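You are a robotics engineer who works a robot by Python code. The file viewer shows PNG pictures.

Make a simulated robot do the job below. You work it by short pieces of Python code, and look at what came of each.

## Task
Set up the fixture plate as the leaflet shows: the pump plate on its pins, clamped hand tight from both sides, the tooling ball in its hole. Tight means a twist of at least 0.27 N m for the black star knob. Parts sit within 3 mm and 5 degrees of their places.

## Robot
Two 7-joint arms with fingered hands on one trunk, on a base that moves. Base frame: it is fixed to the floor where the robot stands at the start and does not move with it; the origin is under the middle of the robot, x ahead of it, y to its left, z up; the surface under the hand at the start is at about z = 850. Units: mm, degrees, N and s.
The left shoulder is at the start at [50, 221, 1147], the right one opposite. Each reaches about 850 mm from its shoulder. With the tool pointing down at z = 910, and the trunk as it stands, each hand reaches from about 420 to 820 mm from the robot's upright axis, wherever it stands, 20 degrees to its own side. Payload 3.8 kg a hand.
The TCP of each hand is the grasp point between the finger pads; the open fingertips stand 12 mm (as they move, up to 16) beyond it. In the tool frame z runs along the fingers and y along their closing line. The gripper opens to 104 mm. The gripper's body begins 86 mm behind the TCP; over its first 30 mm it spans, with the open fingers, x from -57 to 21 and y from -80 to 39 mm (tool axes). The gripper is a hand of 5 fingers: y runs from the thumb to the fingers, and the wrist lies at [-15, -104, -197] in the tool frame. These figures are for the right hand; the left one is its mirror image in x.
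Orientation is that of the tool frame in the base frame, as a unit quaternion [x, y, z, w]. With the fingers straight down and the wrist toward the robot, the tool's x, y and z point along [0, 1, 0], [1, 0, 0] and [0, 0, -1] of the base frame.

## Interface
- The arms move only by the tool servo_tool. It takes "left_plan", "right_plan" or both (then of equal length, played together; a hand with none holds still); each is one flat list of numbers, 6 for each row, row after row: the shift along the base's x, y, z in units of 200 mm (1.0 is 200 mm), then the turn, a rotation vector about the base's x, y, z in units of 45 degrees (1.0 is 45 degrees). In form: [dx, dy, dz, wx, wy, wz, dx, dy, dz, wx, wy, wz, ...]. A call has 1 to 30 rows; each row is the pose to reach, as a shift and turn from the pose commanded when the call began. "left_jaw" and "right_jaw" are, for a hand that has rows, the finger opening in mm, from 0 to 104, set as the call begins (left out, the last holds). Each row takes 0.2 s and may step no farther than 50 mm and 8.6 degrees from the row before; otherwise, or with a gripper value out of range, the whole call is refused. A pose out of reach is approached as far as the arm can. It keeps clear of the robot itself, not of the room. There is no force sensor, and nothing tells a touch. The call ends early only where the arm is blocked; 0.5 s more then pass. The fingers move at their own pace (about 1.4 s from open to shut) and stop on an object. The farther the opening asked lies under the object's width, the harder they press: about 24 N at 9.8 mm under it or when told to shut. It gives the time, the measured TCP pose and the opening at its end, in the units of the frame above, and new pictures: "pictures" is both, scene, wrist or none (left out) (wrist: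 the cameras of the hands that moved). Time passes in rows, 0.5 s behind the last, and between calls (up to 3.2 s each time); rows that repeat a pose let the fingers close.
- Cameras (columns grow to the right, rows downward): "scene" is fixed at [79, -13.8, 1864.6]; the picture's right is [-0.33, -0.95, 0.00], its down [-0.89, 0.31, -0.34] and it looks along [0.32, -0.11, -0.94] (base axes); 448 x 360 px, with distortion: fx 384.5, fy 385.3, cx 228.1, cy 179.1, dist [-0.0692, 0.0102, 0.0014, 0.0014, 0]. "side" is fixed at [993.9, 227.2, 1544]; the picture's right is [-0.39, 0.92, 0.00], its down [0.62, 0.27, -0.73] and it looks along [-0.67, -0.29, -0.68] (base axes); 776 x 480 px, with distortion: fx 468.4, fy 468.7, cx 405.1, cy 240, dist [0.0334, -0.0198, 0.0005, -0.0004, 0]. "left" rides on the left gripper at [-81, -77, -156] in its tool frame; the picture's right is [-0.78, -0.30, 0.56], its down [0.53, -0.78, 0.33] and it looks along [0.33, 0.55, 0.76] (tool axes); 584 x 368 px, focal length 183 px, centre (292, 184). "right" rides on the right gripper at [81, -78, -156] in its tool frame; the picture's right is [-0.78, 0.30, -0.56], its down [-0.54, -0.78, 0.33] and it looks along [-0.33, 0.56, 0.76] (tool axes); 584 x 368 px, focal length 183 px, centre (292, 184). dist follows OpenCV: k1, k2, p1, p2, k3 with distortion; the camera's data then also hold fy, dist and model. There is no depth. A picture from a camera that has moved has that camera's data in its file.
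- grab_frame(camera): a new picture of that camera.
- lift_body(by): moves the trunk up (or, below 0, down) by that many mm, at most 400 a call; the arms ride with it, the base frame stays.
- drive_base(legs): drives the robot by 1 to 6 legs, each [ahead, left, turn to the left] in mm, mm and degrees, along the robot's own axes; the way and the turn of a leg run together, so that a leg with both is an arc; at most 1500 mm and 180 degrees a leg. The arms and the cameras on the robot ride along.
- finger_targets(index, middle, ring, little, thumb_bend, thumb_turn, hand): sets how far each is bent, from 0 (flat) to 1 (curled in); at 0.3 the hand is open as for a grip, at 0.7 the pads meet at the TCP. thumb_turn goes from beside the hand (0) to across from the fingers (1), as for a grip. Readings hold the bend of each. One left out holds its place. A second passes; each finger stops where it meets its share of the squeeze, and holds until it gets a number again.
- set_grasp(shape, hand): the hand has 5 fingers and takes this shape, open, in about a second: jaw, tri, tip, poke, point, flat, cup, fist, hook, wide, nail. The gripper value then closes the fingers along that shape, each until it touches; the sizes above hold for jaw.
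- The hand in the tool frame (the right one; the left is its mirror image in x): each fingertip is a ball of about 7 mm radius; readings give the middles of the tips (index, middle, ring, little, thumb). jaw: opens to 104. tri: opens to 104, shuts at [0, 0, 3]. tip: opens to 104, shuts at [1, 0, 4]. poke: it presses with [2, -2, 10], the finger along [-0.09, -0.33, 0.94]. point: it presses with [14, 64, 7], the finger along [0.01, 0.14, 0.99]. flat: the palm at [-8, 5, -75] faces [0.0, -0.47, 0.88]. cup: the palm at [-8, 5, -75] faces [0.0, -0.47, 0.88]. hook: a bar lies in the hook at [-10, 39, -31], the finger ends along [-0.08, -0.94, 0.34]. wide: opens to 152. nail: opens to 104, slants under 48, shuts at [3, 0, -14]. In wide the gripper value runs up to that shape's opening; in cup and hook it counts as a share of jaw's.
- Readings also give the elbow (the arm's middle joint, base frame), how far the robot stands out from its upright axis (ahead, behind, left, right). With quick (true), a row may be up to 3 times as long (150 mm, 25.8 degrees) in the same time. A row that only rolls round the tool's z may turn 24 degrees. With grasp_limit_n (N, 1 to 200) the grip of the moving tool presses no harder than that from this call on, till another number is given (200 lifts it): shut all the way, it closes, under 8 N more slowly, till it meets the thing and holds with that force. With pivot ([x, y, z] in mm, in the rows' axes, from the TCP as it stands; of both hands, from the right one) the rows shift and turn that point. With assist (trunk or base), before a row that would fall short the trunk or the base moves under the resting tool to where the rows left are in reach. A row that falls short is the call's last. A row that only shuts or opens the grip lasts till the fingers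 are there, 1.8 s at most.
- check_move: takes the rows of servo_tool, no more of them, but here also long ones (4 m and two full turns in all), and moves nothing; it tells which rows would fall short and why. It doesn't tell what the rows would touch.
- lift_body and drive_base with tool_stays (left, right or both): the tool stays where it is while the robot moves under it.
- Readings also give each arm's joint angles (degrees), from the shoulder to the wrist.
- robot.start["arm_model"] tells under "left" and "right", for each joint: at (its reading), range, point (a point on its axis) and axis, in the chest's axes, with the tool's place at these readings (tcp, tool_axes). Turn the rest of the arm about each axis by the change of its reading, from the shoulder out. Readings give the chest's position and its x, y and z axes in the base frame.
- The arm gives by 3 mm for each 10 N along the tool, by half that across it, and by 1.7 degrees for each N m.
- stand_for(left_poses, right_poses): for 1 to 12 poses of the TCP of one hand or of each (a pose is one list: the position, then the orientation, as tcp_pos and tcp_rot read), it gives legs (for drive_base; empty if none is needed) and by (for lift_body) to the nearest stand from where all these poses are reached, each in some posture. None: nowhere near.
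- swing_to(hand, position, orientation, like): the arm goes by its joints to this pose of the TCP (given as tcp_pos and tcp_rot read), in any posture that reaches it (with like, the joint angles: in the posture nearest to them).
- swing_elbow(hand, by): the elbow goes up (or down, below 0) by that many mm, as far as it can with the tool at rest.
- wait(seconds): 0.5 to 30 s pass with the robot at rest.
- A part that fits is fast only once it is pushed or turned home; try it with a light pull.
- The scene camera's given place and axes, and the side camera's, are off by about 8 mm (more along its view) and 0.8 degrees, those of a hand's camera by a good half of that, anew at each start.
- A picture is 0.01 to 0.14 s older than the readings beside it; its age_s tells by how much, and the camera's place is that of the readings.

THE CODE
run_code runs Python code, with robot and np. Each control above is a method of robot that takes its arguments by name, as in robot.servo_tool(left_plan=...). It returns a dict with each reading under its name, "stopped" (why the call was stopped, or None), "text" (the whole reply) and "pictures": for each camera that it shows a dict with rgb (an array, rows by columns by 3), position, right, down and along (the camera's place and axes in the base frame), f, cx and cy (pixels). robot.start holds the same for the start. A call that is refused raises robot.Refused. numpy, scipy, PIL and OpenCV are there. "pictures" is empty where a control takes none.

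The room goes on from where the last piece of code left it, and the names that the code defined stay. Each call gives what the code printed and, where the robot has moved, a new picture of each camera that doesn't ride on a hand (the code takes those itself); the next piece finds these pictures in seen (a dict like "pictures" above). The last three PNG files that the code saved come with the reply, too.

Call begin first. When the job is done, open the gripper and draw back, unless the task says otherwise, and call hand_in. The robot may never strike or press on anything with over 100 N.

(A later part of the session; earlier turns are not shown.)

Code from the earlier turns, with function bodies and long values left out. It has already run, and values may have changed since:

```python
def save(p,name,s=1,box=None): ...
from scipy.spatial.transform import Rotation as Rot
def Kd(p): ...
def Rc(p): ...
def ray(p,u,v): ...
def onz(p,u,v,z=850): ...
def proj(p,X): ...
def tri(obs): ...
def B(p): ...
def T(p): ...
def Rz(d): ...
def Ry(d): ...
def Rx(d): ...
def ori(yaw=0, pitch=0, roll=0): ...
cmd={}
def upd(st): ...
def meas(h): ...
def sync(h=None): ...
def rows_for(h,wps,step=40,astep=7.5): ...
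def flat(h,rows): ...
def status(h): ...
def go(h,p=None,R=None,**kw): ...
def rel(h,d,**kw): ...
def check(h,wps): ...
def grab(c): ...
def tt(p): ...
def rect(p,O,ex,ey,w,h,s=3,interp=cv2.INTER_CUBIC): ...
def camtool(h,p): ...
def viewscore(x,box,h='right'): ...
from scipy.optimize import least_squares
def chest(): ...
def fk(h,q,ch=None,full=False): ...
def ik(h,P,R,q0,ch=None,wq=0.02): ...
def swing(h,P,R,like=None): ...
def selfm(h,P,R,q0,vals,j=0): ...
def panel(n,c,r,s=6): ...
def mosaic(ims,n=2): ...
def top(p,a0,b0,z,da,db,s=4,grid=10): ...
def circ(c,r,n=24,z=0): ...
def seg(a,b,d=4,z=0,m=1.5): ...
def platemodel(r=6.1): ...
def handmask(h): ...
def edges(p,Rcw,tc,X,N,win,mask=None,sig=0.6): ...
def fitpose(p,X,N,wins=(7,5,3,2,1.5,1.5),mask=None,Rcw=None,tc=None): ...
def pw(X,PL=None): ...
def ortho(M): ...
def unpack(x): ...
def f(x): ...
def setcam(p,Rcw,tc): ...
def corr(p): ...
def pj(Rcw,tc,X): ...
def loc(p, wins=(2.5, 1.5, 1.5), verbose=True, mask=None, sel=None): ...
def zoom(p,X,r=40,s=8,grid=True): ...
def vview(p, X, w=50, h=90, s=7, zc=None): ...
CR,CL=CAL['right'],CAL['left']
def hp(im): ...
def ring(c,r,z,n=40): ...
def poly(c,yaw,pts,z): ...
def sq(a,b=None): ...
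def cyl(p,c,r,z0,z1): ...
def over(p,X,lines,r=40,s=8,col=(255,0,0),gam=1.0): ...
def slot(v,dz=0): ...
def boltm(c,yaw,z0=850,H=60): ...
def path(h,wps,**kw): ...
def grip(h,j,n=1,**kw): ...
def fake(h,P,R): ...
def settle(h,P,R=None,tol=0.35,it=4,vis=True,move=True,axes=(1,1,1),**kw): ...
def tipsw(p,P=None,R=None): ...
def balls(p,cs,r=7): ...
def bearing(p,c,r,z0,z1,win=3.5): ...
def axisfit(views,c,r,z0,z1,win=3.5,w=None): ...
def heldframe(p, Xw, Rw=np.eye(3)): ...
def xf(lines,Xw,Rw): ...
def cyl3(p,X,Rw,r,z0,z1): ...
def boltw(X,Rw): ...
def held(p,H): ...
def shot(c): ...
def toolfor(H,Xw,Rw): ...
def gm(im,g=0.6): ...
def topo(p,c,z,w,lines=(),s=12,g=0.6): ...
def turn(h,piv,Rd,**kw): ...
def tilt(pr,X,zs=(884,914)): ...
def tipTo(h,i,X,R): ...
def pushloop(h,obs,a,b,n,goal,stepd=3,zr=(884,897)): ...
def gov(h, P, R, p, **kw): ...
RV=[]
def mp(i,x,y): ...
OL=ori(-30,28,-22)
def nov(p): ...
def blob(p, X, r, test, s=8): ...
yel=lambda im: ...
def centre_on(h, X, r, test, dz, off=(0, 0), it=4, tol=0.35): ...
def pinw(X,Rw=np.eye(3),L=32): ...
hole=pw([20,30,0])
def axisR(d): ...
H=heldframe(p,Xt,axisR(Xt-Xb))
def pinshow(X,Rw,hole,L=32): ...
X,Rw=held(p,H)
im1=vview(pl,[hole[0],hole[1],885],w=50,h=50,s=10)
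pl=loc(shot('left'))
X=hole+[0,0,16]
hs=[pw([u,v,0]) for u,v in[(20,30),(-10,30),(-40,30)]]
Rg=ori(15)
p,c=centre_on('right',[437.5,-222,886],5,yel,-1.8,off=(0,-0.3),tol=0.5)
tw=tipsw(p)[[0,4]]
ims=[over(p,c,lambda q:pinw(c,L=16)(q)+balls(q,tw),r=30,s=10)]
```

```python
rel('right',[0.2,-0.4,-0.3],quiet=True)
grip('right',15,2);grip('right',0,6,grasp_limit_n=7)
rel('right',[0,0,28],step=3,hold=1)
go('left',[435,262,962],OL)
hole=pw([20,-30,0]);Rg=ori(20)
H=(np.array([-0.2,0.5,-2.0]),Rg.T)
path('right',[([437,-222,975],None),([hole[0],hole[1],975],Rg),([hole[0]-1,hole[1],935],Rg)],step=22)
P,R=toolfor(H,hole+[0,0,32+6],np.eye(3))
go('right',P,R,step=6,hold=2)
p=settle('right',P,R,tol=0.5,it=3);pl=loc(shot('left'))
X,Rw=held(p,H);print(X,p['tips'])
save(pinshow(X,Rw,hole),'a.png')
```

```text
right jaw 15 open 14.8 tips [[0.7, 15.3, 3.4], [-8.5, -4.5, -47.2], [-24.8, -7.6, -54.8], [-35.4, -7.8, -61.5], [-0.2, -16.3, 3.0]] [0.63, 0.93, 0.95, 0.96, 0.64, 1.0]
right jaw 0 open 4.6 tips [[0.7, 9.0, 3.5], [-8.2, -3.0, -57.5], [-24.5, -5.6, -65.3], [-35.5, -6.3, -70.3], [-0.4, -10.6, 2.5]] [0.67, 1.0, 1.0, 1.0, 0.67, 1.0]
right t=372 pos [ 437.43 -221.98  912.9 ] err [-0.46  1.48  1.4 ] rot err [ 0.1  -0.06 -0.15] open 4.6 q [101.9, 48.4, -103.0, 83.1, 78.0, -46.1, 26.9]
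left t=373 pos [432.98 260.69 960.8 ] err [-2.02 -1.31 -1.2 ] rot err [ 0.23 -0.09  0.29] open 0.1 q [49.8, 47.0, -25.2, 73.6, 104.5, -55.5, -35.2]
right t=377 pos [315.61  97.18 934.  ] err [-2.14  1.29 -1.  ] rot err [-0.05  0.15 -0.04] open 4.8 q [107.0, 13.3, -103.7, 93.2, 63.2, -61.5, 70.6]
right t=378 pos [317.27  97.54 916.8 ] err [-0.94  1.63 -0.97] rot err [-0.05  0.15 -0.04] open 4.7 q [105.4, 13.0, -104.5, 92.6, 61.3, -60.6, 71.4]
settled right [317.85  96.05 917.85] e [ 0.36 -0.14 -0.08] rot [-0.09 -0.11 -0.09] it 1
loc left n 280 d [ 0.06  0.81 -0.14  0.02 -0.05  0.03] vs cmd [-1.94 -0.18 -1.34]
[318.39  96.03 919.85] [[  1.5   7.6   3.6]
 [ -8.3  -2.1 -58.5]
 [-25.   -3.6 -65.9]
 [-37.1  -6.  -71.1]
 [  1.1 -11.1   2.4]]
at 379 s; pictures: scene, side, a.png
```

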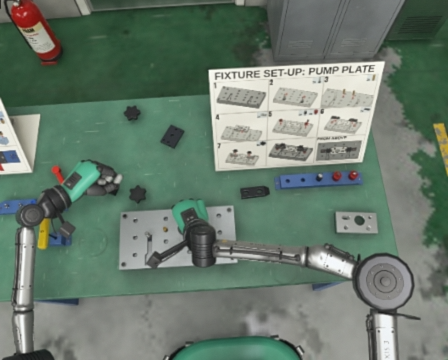

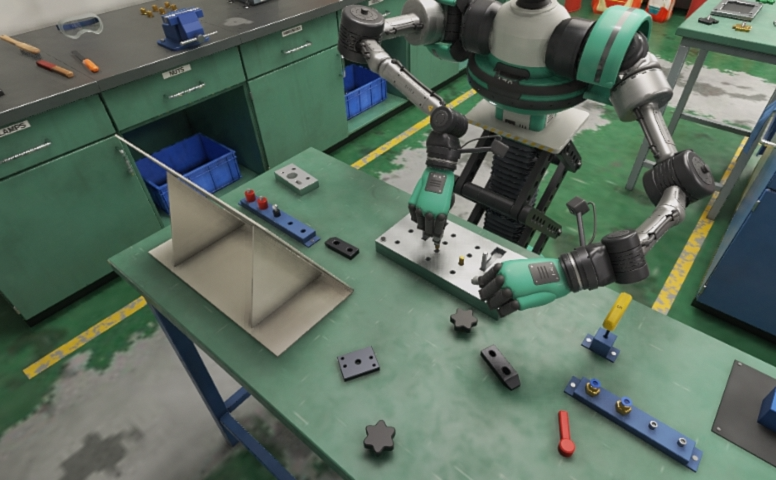

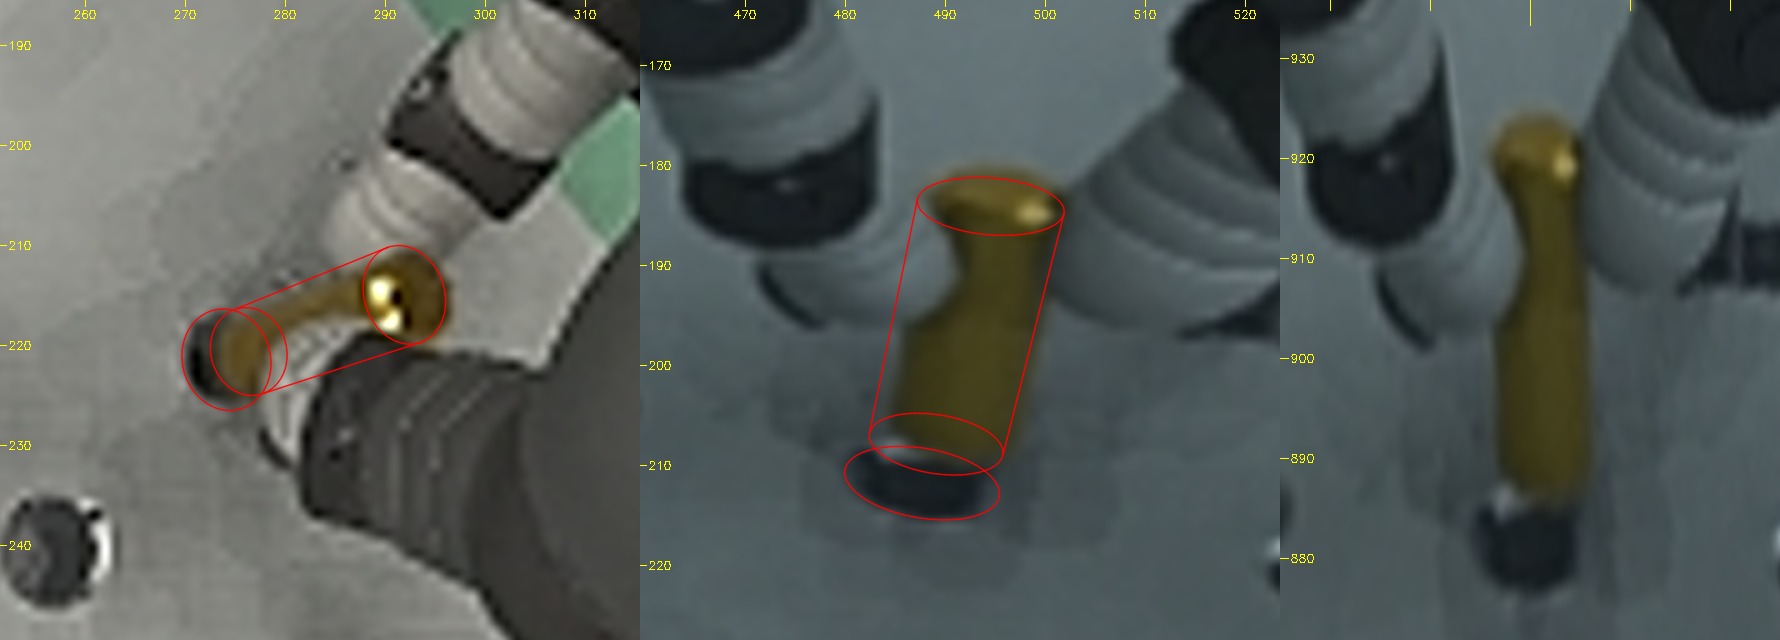

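```python
Xt=X+[-0.4,0,0.3];Xb=X+[-1.35,0.4,-32]
H=heldframe(p,Xt,axisR(Xt-Xb))
P,R=toolfor(H,hole+[0,0,32+2.5],np.eye(3))
gov('right',P,R,p,hold=2,astep=2)
p=settle('right',P,R,tol=0.35,it=4);pl=loc(shot('left'))
X,Rw=held(p,H);print(X,p['tips'])
save(pinshow(X,Rw,hole),'a.png')
```

```text
right t=380 pos [319.21  95.06 915.4 ] err [-0.15  0.17  1.06] rot err [0.39 0.02 0.02] open 4.7 q [105.4, 12.9, -105.3, 93.5, 58.7, -60.7, 73.1]
settled right [318.7   95.82 913.67] e [-0.03  0.05  0.3 ] rot [0.24 0.12 0.02] it 2
loc left n 270 d [ 0.09  0.65  0.05  0.11 -0.05  0.03] vs cmd [-1.94 -0.24 -1.25]
[318.77  95.84 915.97] [[  1.5   7.6   3.6]
 [ -8.3  -2.1 -58.5]
 [-25.   -3.6 -65.9]
 [-37.1  -6.  -71.1]
 [  1.1 -11.1   2.4]]
at 381 s; pictures: scene, side, a.png
```

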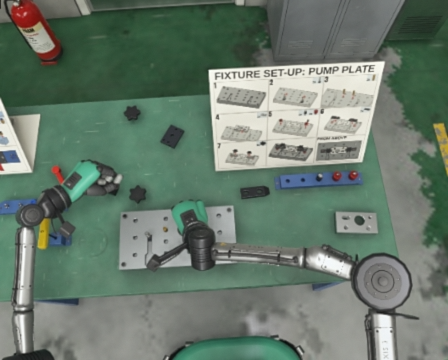

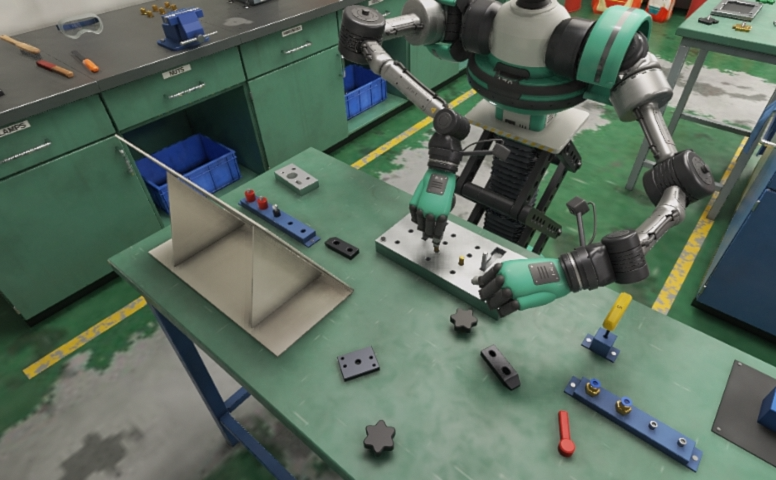

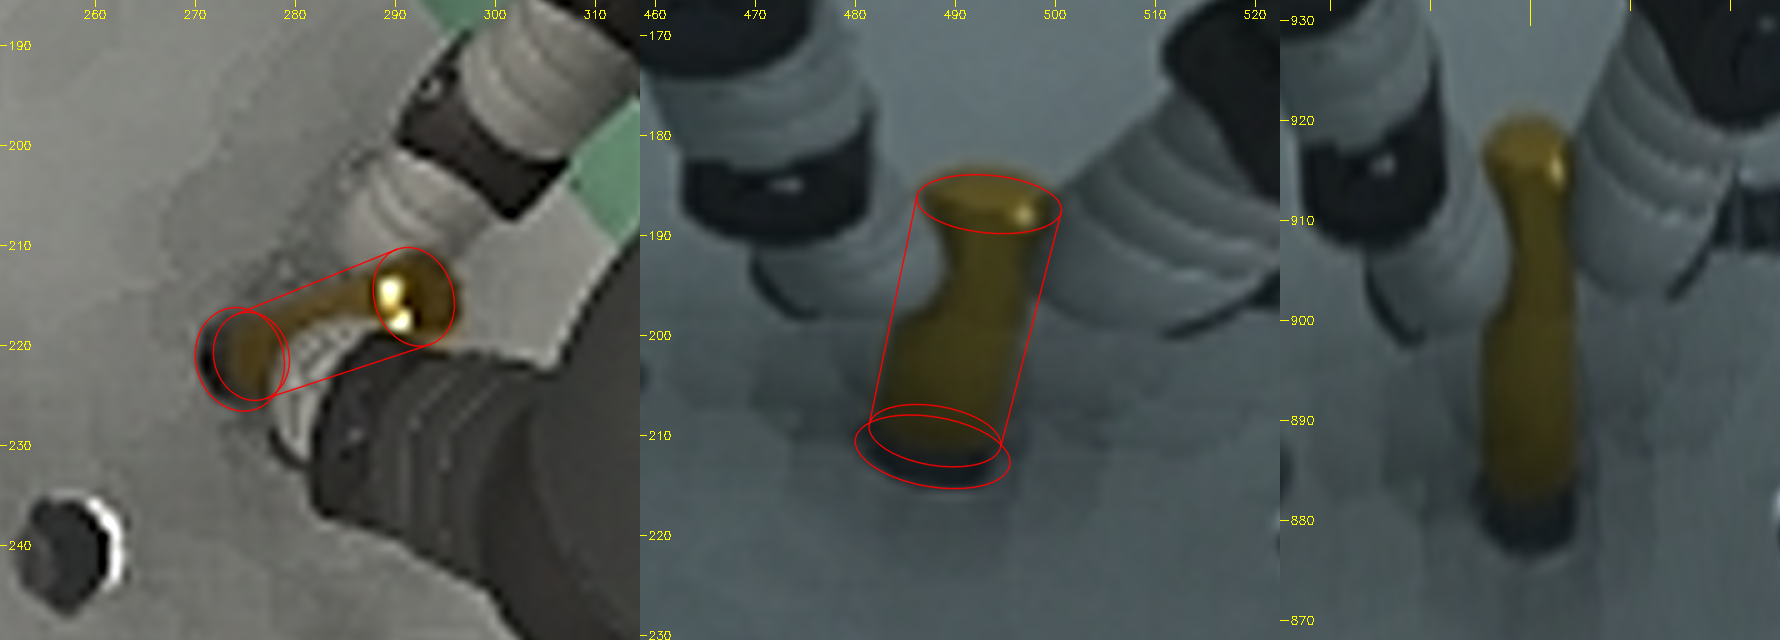

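```python
def descend(h,H,ztop,stage=5,step=1.5,xy=None,lim=1.8):
    # lower till the held frame is at ztop; stop when the hand lags or the fingers are pushed
    p=loc(shot(h),verbose=False);e0=p['Pv']-p['cP'];X,_=held(p,H);xy=X[:2] if xy is None else np.array(xy[:2]);t0=p['tips'].copy();togo=X[2]-ztop
    while togo>0.2:
        d=min(stage,togo);togo-=d;c=np.clip((xy-X[:2])*0.5,-0.5,0.5)
        rel(h,[c[0],c[1],-d],step=step,hold=1,quiet=True);p=loc(shot(h),verbose=False);X,_=held(p,H)
        lag=(p['Pv']-p['cP']-e0);dt=(p['tips']-t0)[[0,4]]
        print('  X',X,'lag',lag,'tips moved',dt.ravel())
        if lag[2]>lim or np.abs(dt).max()>3.5: print('  resisted');break
    return p
p=descend('right',H,897.0,xy=hole);pl=loc(shot('left'))
X,Rw=held(p,H);save(pinshow(X,Rw,hole),'a.png')
```

```text
X [318.66  96.41 911.3 ] lag [-0.11  0.57  0.33] tips moved [ 0.   0.   0.  -1.4  0.4  0.4]
  X [318.57  96.11 905.7 ] lag [-0.25  0.53 -0.27] tips moved [ 0.   0.   0.  -1.4  0.4  0.4]
  X [318.95  95.89 900.73] lag [ 0.04  0.42 -0.24] tips moved [ 0.   0.   0.  -1.4  0.4  0.4]
  X [318.5   95.79 898.18] lag [-0.3   0.32  1.18] tips moved [ 0.   0.   0.  -1.4  0.4  0.4]
loc left n 264 d [-0.5   0.03 -0.53  0.05 -0.08  0.02] vs cmd [-2.07  0.09 -1.13]
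at 385 s; pictures: scene, side, a.png
```

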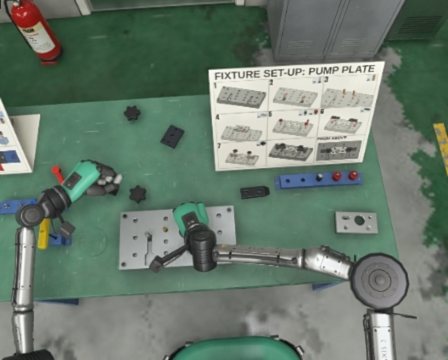

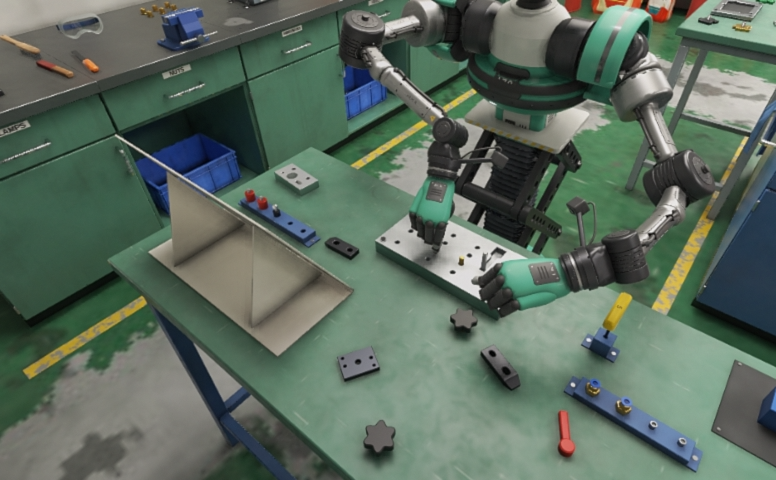

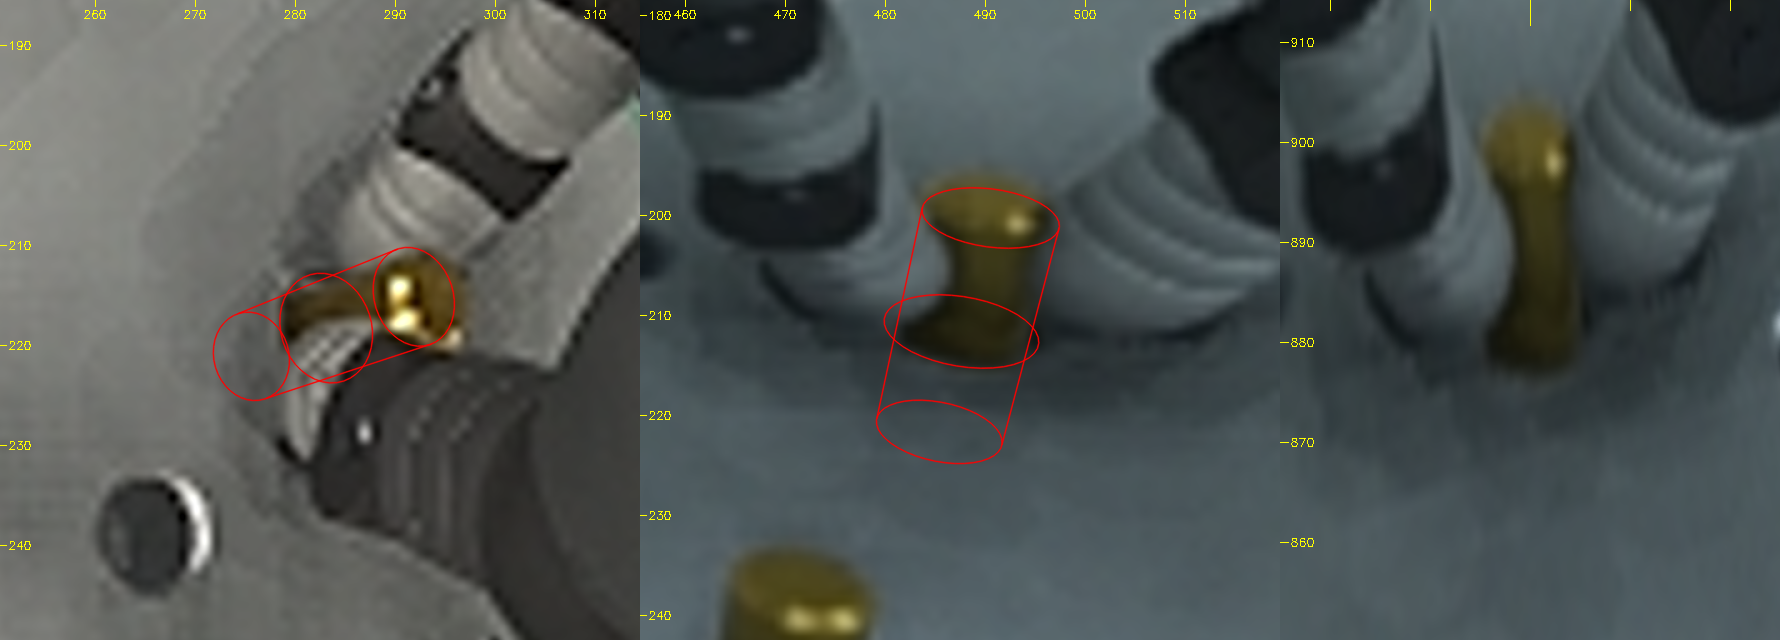

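```python
grip('right',15,3);grip('right',24,2)
rel('right',[0,0,20],step=8,hold=0,quiet=True);rel('right',[0,0,60],step=25,quiet=True)
p=loc(shot('right'));pl=loc(shot('left'))
im=np.hstack([vview(q,[*pw([20,v,0])[:2],890],w=30,h=40,s=12) for q in(p,pl) for v in(30,-30)])
PV=[RV[3],RV[4]]
for P,o_ in [([380,-380,960],(25,0,0)),([370,-440,950],(-10,0,0))]:
    go('right',P,ori(*o_),hold=3);PV.append(nov(shot('right')))
save(im,'b.png')
save(mosaic([top(q,305,-350,870,90,140,6) for q in PV]),'a.png')
```

```text
right jaw 15 open 13.5 tips [[-0.4, 14.8, 5.9], [-9.2, -4.0, -47.4], [-24.8, -7.0, -56.5], [-37.3, -7.7, -63.2], [-0.2, -15.4, 2.4]] [0.63, 0.93, 0.96, 0.97, 0.64, 1.0]
right jaw 24 open 22.9 tips [[-0.1, 19.2, 3.8], [-9.3, -3.6, -46.2], [-24.8, -7.0, -56.5], [-36.5, -7.7, -62.0], [-0.4, -20.6, 3.3]] [0.6, 0.93, 0.95, 0.96, 0.61, 1.0]
loc right n 488 d [-0.77  0.19 -0.41  0.06  0.01  0.07] vs cmd [-0.28  1.67  0.26]
loc left n 308 d [-0.54  0.16 -0.48  0.04 -0.07 -0.  ] vs cmd [-2.   -0.17 -1.18]
right t=393 pos [ 379.12 -377.31  960.2 ] err [-0.88  2.69  0.2 ] rot err [ 0.41  0.06 -0.01] open 23.0 q [108.9, 70.4, -103.0, 85.0, 102.6, -51.4, -14.1]
right t=395 pos [ 371.48 -437.33  950.2 ] err [1.48 2.67 0.2 ] rot err [ 0.41 -0.06  0.18] open 23.0 q [110.9, 75.1, -106.7, 91.5, 74.5, -53.2, 32.7]
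at 395 s; pictures: scene, side, b.png, a.png
```

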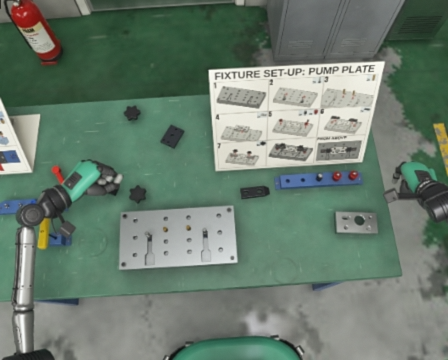

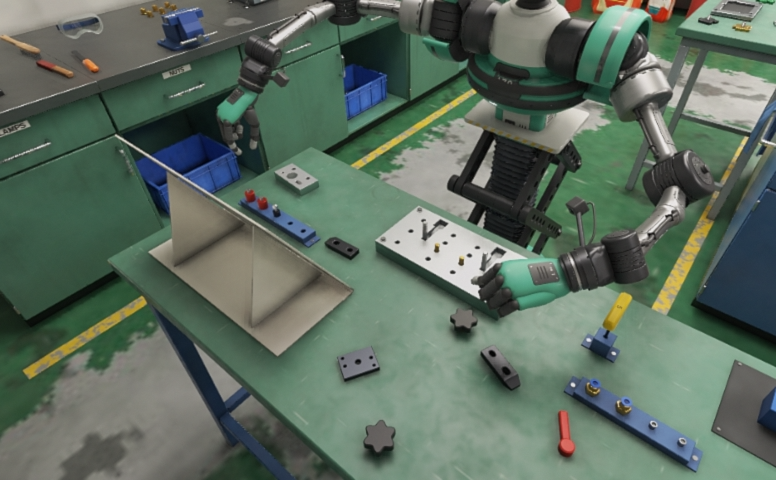

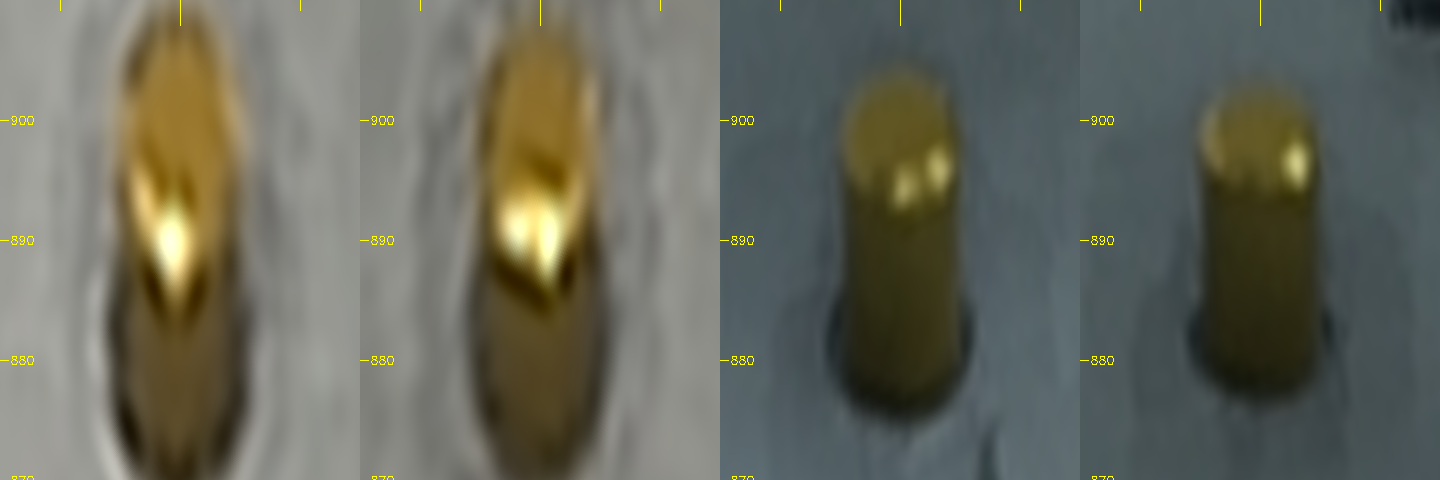

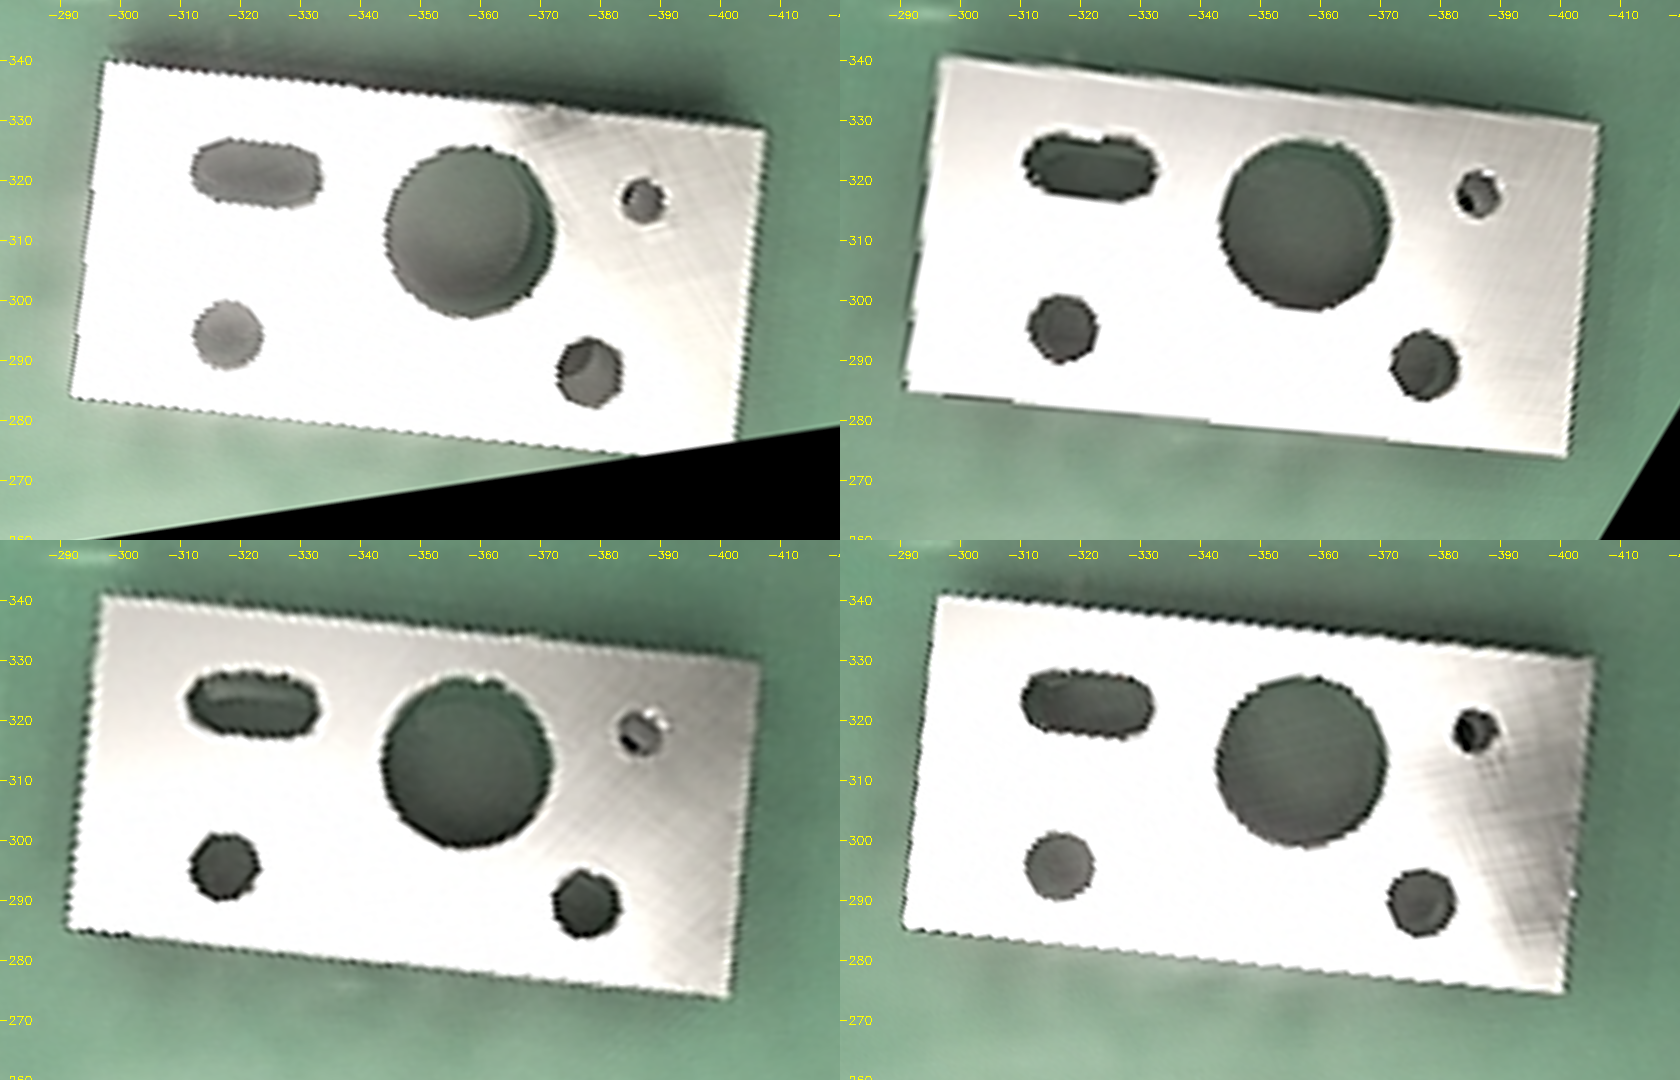

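```python
def pumpedges():
    E=[circ((15,30),5.6),circ((15,-30),5.6),circ((-6,8.3),14,40)]
    E+=[seg(*x,d=2.5,m=2) for x in [((28,55),(28,-55)),((28,-55),(-28,-55)),((-28,-55),(-28,55)),((-28,55),(28,55))]]
    return np.vstack([e[0] for e in E]),np.vstack([e[1] for e in E])
QM,QN=pumpedges()
def pumpw(X,Rw):
    L=[poly((0,0),0,sq(56,110),0),poly((0,0),0,sq(56,110),-20),ring((15,30),5.6,0),ring((15,-30),5.6,0),ring((-6,8.3),14,0)]
    return xf(L,np.array(X,float),Rw)
def fitobj(views,M,N,X,Rw,wins=(4,2.5,1.5,1.2),prior=(5,5,2,2,2,5),masks=None):
    X=np.array(X,float);d=np.zeros(6)
    def pose(d): return X+d[:3],Rot.from_rotvec(np.radians(d[3:])).as_matrix()@Rw
    for w in wins:
        x,r=pose(d);E=[edges(p,Rc(p),p['position'],M@r.T+x,N@r.T,w,(masks[i] if masks else handmask(p['cam']))) for i,p in enumerate(views)]
        def f(d):
            x,r=pose(d);res=[]
            for p,(q,n2,ok) in zip(views,E):
                r_=((pj(Rc(p),p['position'],M[ok]@r.T+x)-q[ok])*n2[ok]).sum(1)/max(0.4,w/4);res.append(np.sign(r_)*np.sqrt(np.log1p(r_**2))*0.6)
            return np.concatenate(res+[d/np.array(prior)])
        o=least_squares(f,d);d=o.x
    x,r=pose(d);print('fit',x,'ypr',Rot.from_matrix(r).as_euler('ZYX',degrees=True),'n',[int(e[2].sum()) for e in E],'med',np.median(np.abs(o.fun)).round(2));return x,r
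Xq,Rq=fitobj(PV,QM,QN,[307.4,-348.8,870],Rz(174.3))
save(mosaic([over(q,Xq,pumpw(Xq,Rq),r=90,s=4) for q in PV[2:]]),'a.png')
for w in ([([307,-349,920],ori(-5.7)),([307,-349,865],None),([307,-349,890],None),([290,-290,890],ori(84)),([290,-290,865],None),([290,-290,930],None),([290,-290,930],ori(0)),([290,-290,930],ori(-96)),([290,-290,865],None),([290,-290,960],None),([304,126,960],ori(0)),([304,126,897],None)],):
    print(check('right',w)[:400])
```

```text
fit [ 307.22 -348.69  872.47] ypr [174.19  -1.96  -0.11] n [168, 220, 220, 172] med 0.41
every row is in reach
right fingertips at the last pose, as now bent (base frame): [[345.0, 36.0, 893.0], [322.0, 33.0, 944.0], [314.0, 19.0, 953.0], [309.0, 8.0, 959.0], [308.0, 47.0, 894.0]]
at 395 s; pictures: scene, side, a.png
```

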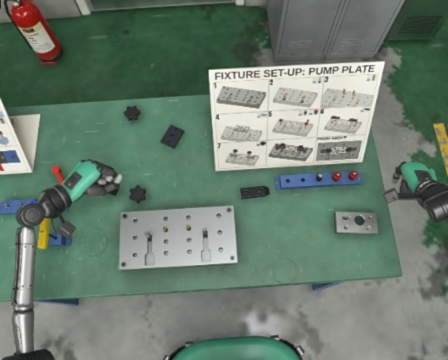

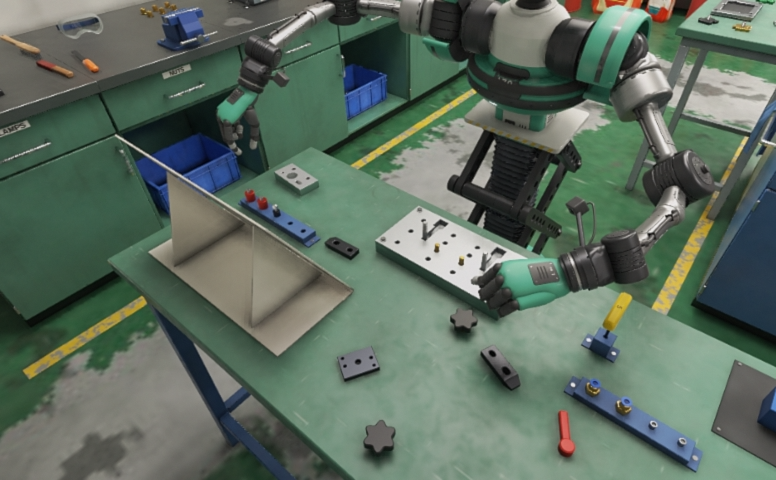

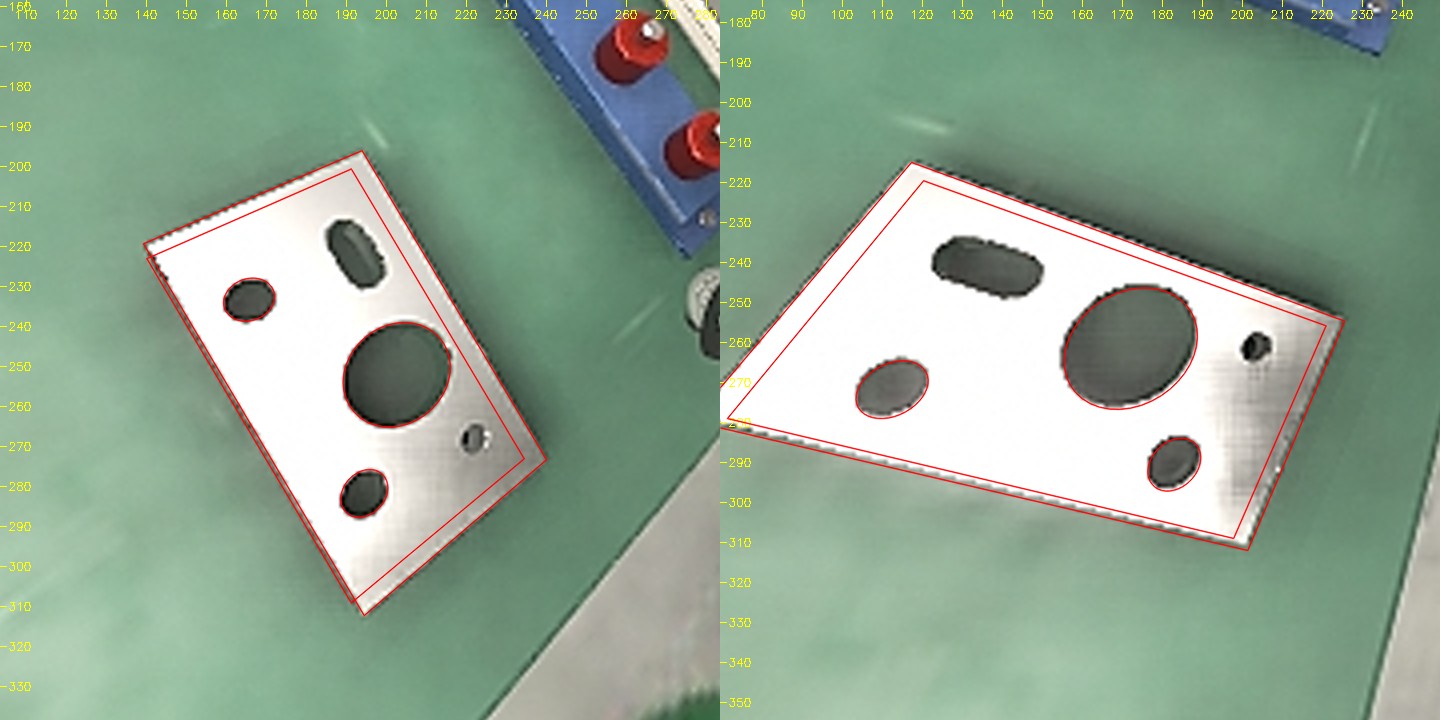

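```python
upd(robot.set_grasp(shape='tri',hand='right'))
Rg=ori(-5.8)
path('right',[([307,-350,930],Rg),([307.2,-350,900],Rg)],jaw=76,step=25,hold=3)
p=nov(shot('right'));Xq,Rq=fitobj([p],QM,QN,[307.3,-348.7,870.5],Rz(174.2),prior=(5,5,.3,.1,.1,5))
gov('right',[Xq[0],Xq[1],865.5],Rg,p,step=8,hold=2)
p=nov(shot('right'));print(p['tips'])
save(over(p,Xq,pumpw(Xq,Rq),r=80,s=5),'a.png')
```

```text
right t=398 pos [ 306.84 -350.55  897.9 ] err [-0.36 -0.55 -2.1 ] rot err [-0.16 -0.01 -0.05] open 75.2 q [104.8, 80.6, -107.4, 113.7, 58.5, -53.3, 50.8]
fit [ 306.44 -349.51  870.54] ypr [174.21   0.01  -0.01] n [90] med 0.27
right t=400 pos [ 307.79 -348.    868.  ] err [1.   0.95 0.4 ] rot err [ 0.32  0.03 -0.1 ] open 75.2 q [101.1, 79.5, -108.6, 112.5, 54.8, -49.5, 54.0]
[[  8.6  45.2   4.4]
 [ -9.4  44.4   3.8]
 [-24.3  -6.6 -55.1]
 [-36.2  -8.7 -62.5]
 [  0.8 -46.2   3.2]]
at 400 s; pictures: scene, side, a.png
```

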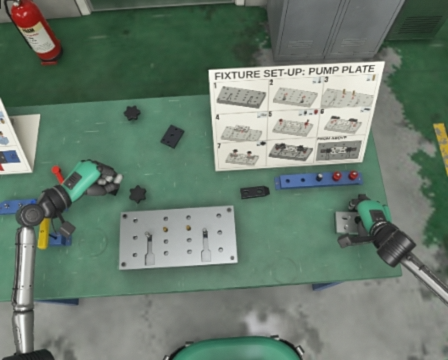

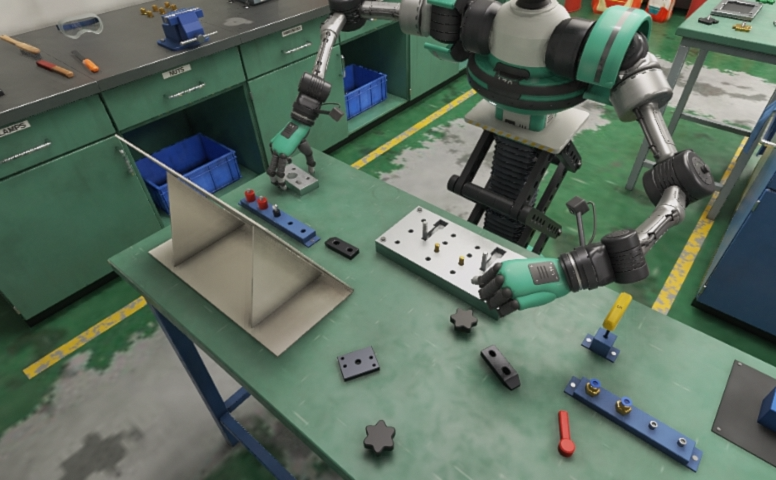

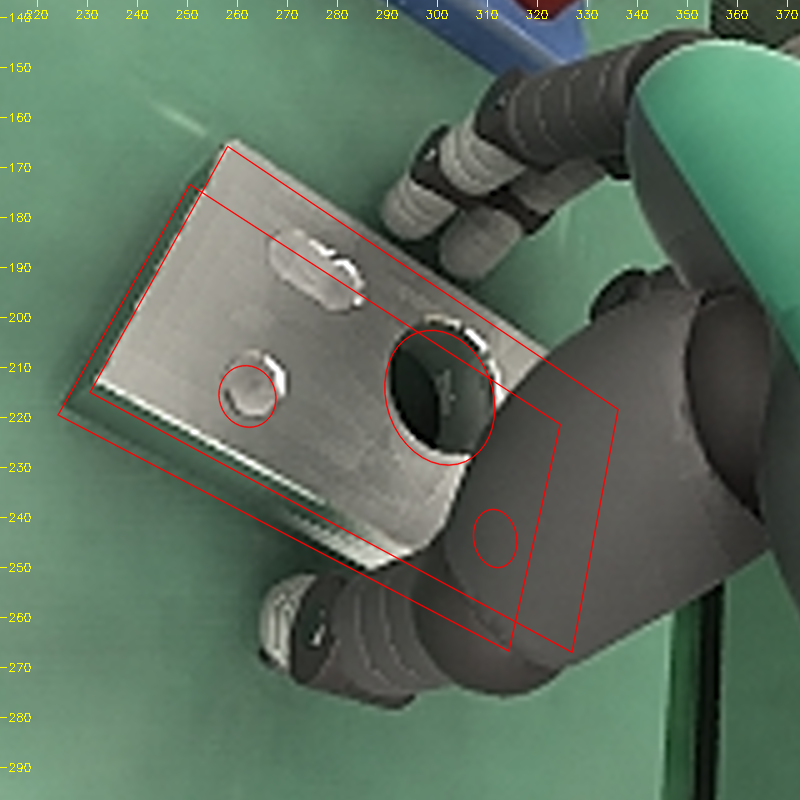

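```python
rel('right',[0.3,-0.5,-2.3],hold=1)
grip('right',60,2);grip('right',0,6,grasp_limit_n=20)
p=nov(shot('right'));Xq,Rq=fitobj([p],QM,QN,[307.8,-348.7,870.5],Rz(174.2),prior=(5,5,.3,.1,.1,5));H=heldframe(p,Xq,Rq);print(H[0])
ims=[over(p,Xq,pumpw(Xq,Rq),r=80,s=5)]
rel('right',[0,0,15],step=4,hold=2)
p=nov(shot('right'));print(p['tips']);X,Rw=held(p,H);ims.append(over(p,X,pumpw(X,Rw),r=80,s=5));save(mosaic(ims),'a.png')
```

```text
right t=400 pos [ 307.84 -348.92  865.1 ] err [ 0.74  0.53 -0.2 ] rot err [-0.07 -0.09 -0.1 ] open 75.2 q [100.8, 79.4, -108.7, 112.3, 54.5, -49.1, 54.1]
right jaw 60 open 59.3 tips [[7.9, 36.2, 3.8], [-8.5, 37.2, 4.2], [-24.3, -6.6, -55.1], [-36.0, -7.9, -62.3], [0.2, -38.0, 2.7]] [0.47, 0.47, 0.95, 0.96, 0.48, 0.99]
right jaw 0 open 47.2 tips [[9.4, 32.3, 3.5], [-9.0, 31.9, 4.0], [-24.8, -7.2, -63.4], [-36.1, -7.0, -68.4], [0.3, -33.5, 3.3]] [0.51, 0.51, 1.0, 1.0, 0.55, 1.0]
fit [ 307.86 -349.27  870.63] ypr [174.35   0.02  -0.01] n [71] med 0.27
[-0.7   0.2  -5.73]
right t=404 pos [ 306.73 -348.3   880.3 ] err [-0.36  1.16 -0.  ] rot err [ 0.16  0.01 -0.19] open 47.0 q [101.9, 80.0, -107.3, 113.0, 56.5, -51.0, 52.5]
[[  9.4  32.3   3.5]
 [ -9.   31.9   4. ]
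 [-25.1  -5.3 -65.2]
 [-36.8  -6.5 -71.4]
 [  0.3 -33.5   3.3]]
at 404 s; pictures: scene, side, a.png
```

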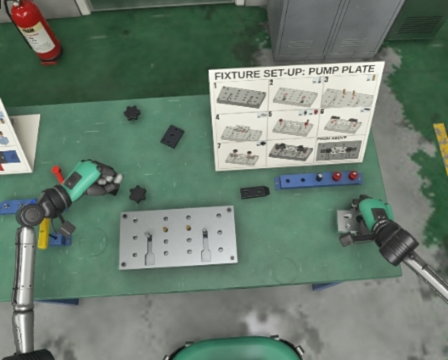

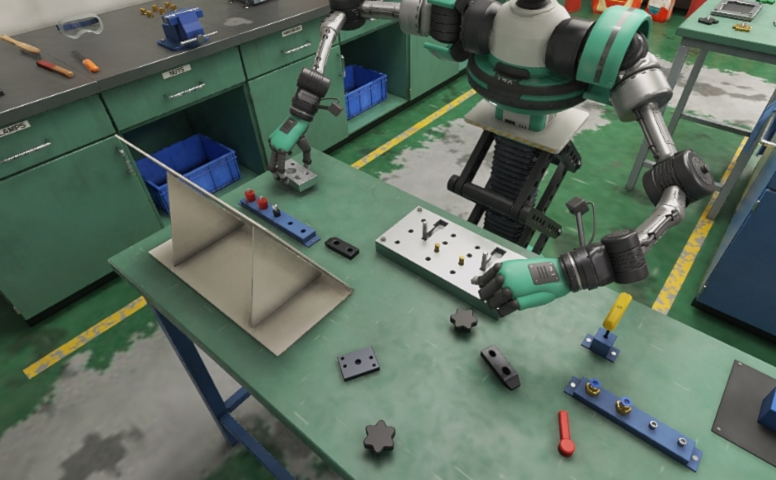

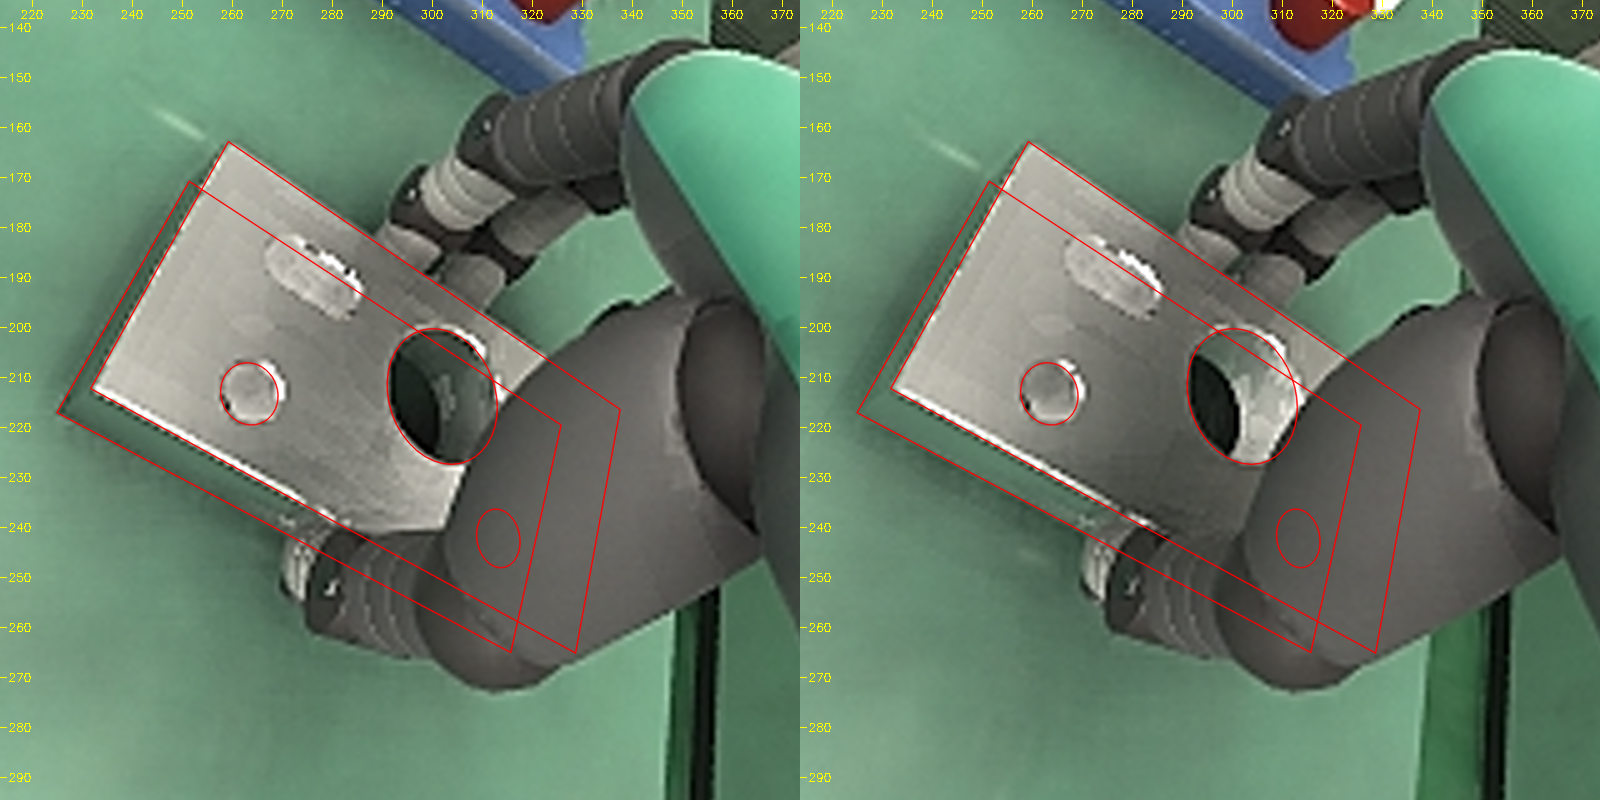

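```python
path('right',[([300,-320,890],ori(20)),([295,-280,890],ori(85))],step=15,astep=5,hold=1)
p=nov(shot('right'));X,Rw=held(p,H);X2,R2=fitobj([p],QM,QN,X,Rw,prior=(3,3,.5,1,1,3))
rel('right',[0,0,-(X2[2]-870.3)+4],step=5,quiet=True)
rel('right',[0,0,-4],step=1.5,hold=2)
grip('right',60,3);grip('right',78,2)
rel('right',[0,0,60],step=15)
p=nov(shot('right'));Xq,Rq=fitobj([p],QM,QN,[X2[0],X2[1],870.5],R2,prior=(5,5,.3,.3,.3,5))
save(over(p,Xq,pumpw(Xq,Rq),r=80,s=5),'a.png')
yq=Rot.from_matrix(Rq).as_euler('ZYX',degrees=True)[0];print(yq)
print(check('right',[(cmd['right'][0],ori(0)),(cmd['right'][0],ori(yq)),([Xq[0],Xq[1],865],None)])[:200])
```

```text
right t=408 pos [ 295.28 -279.66  890.5 ] err [0.28 0.34 0.5 ] rot err [ 0.1   0.12 -0.23] open 46.3 q [98.0, 65.0, -101.6, 86.4, 127.4, -65.3, -75.1]
fit [ 296.51 -280.27  896.08] ypr [-95.93   0.05   0.04] n [71] med 0.22
right t=411 pos [ 297.12 -278.84  866.9 ] err [2.12 1.16 2.68] rot err [0.11 0.01 0.35] open 46.5 q [94.8, 63.6, -101.4, 84.5, 127.5, -63.5, -77.6]
right jaw 60 open 61.0 tips [[7.9, 37.0, 4.8], [-9.1, 36.9, 3.9], [-25.2, -5.6, -57.4], [-37.2, -8.2, -62.7], [0.1, -38.1, 3.3]] [0.47, 0.47, 0.96, 0.97, 0.47, 0.99]
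right jaw 78 open 79.3 tips [[7.8, 46.1, 3.5], [-8.5, 46.4, 4.1], [-24.2, -7.6, -56.8], [-37.3, -8.2, -61.7], [0.0, -46.7, 3.8]] [0.4, 0.4, 0.95, 0.96, 0.4, 0.99]
right t=415 pos [ 295.93 -279.79  925.  ] err [0.93 0.21 0.78] rot err [ 0.24 -0.09  0.22] open 79.4 q [102.7, 65.4, -101.7, 86.9, 128.1, -69.0, -73.0]
fit [ 296.96 -278.75  870.39] ypr [-94.96  -0.02   0.07] n [112] med 0.24
-94.96451631314179
every row is in reach
right fingertips at the last pose, as now bent (base frame): [[204.0, -393.0, 861.0], [188.0, -387.0, 861.0], [191.0, -331.0, 921.0], [181.0, -325.0, 927.0], [229.0, -303.0, 862.
at 415 s; pictures: scene, side, a.png
```

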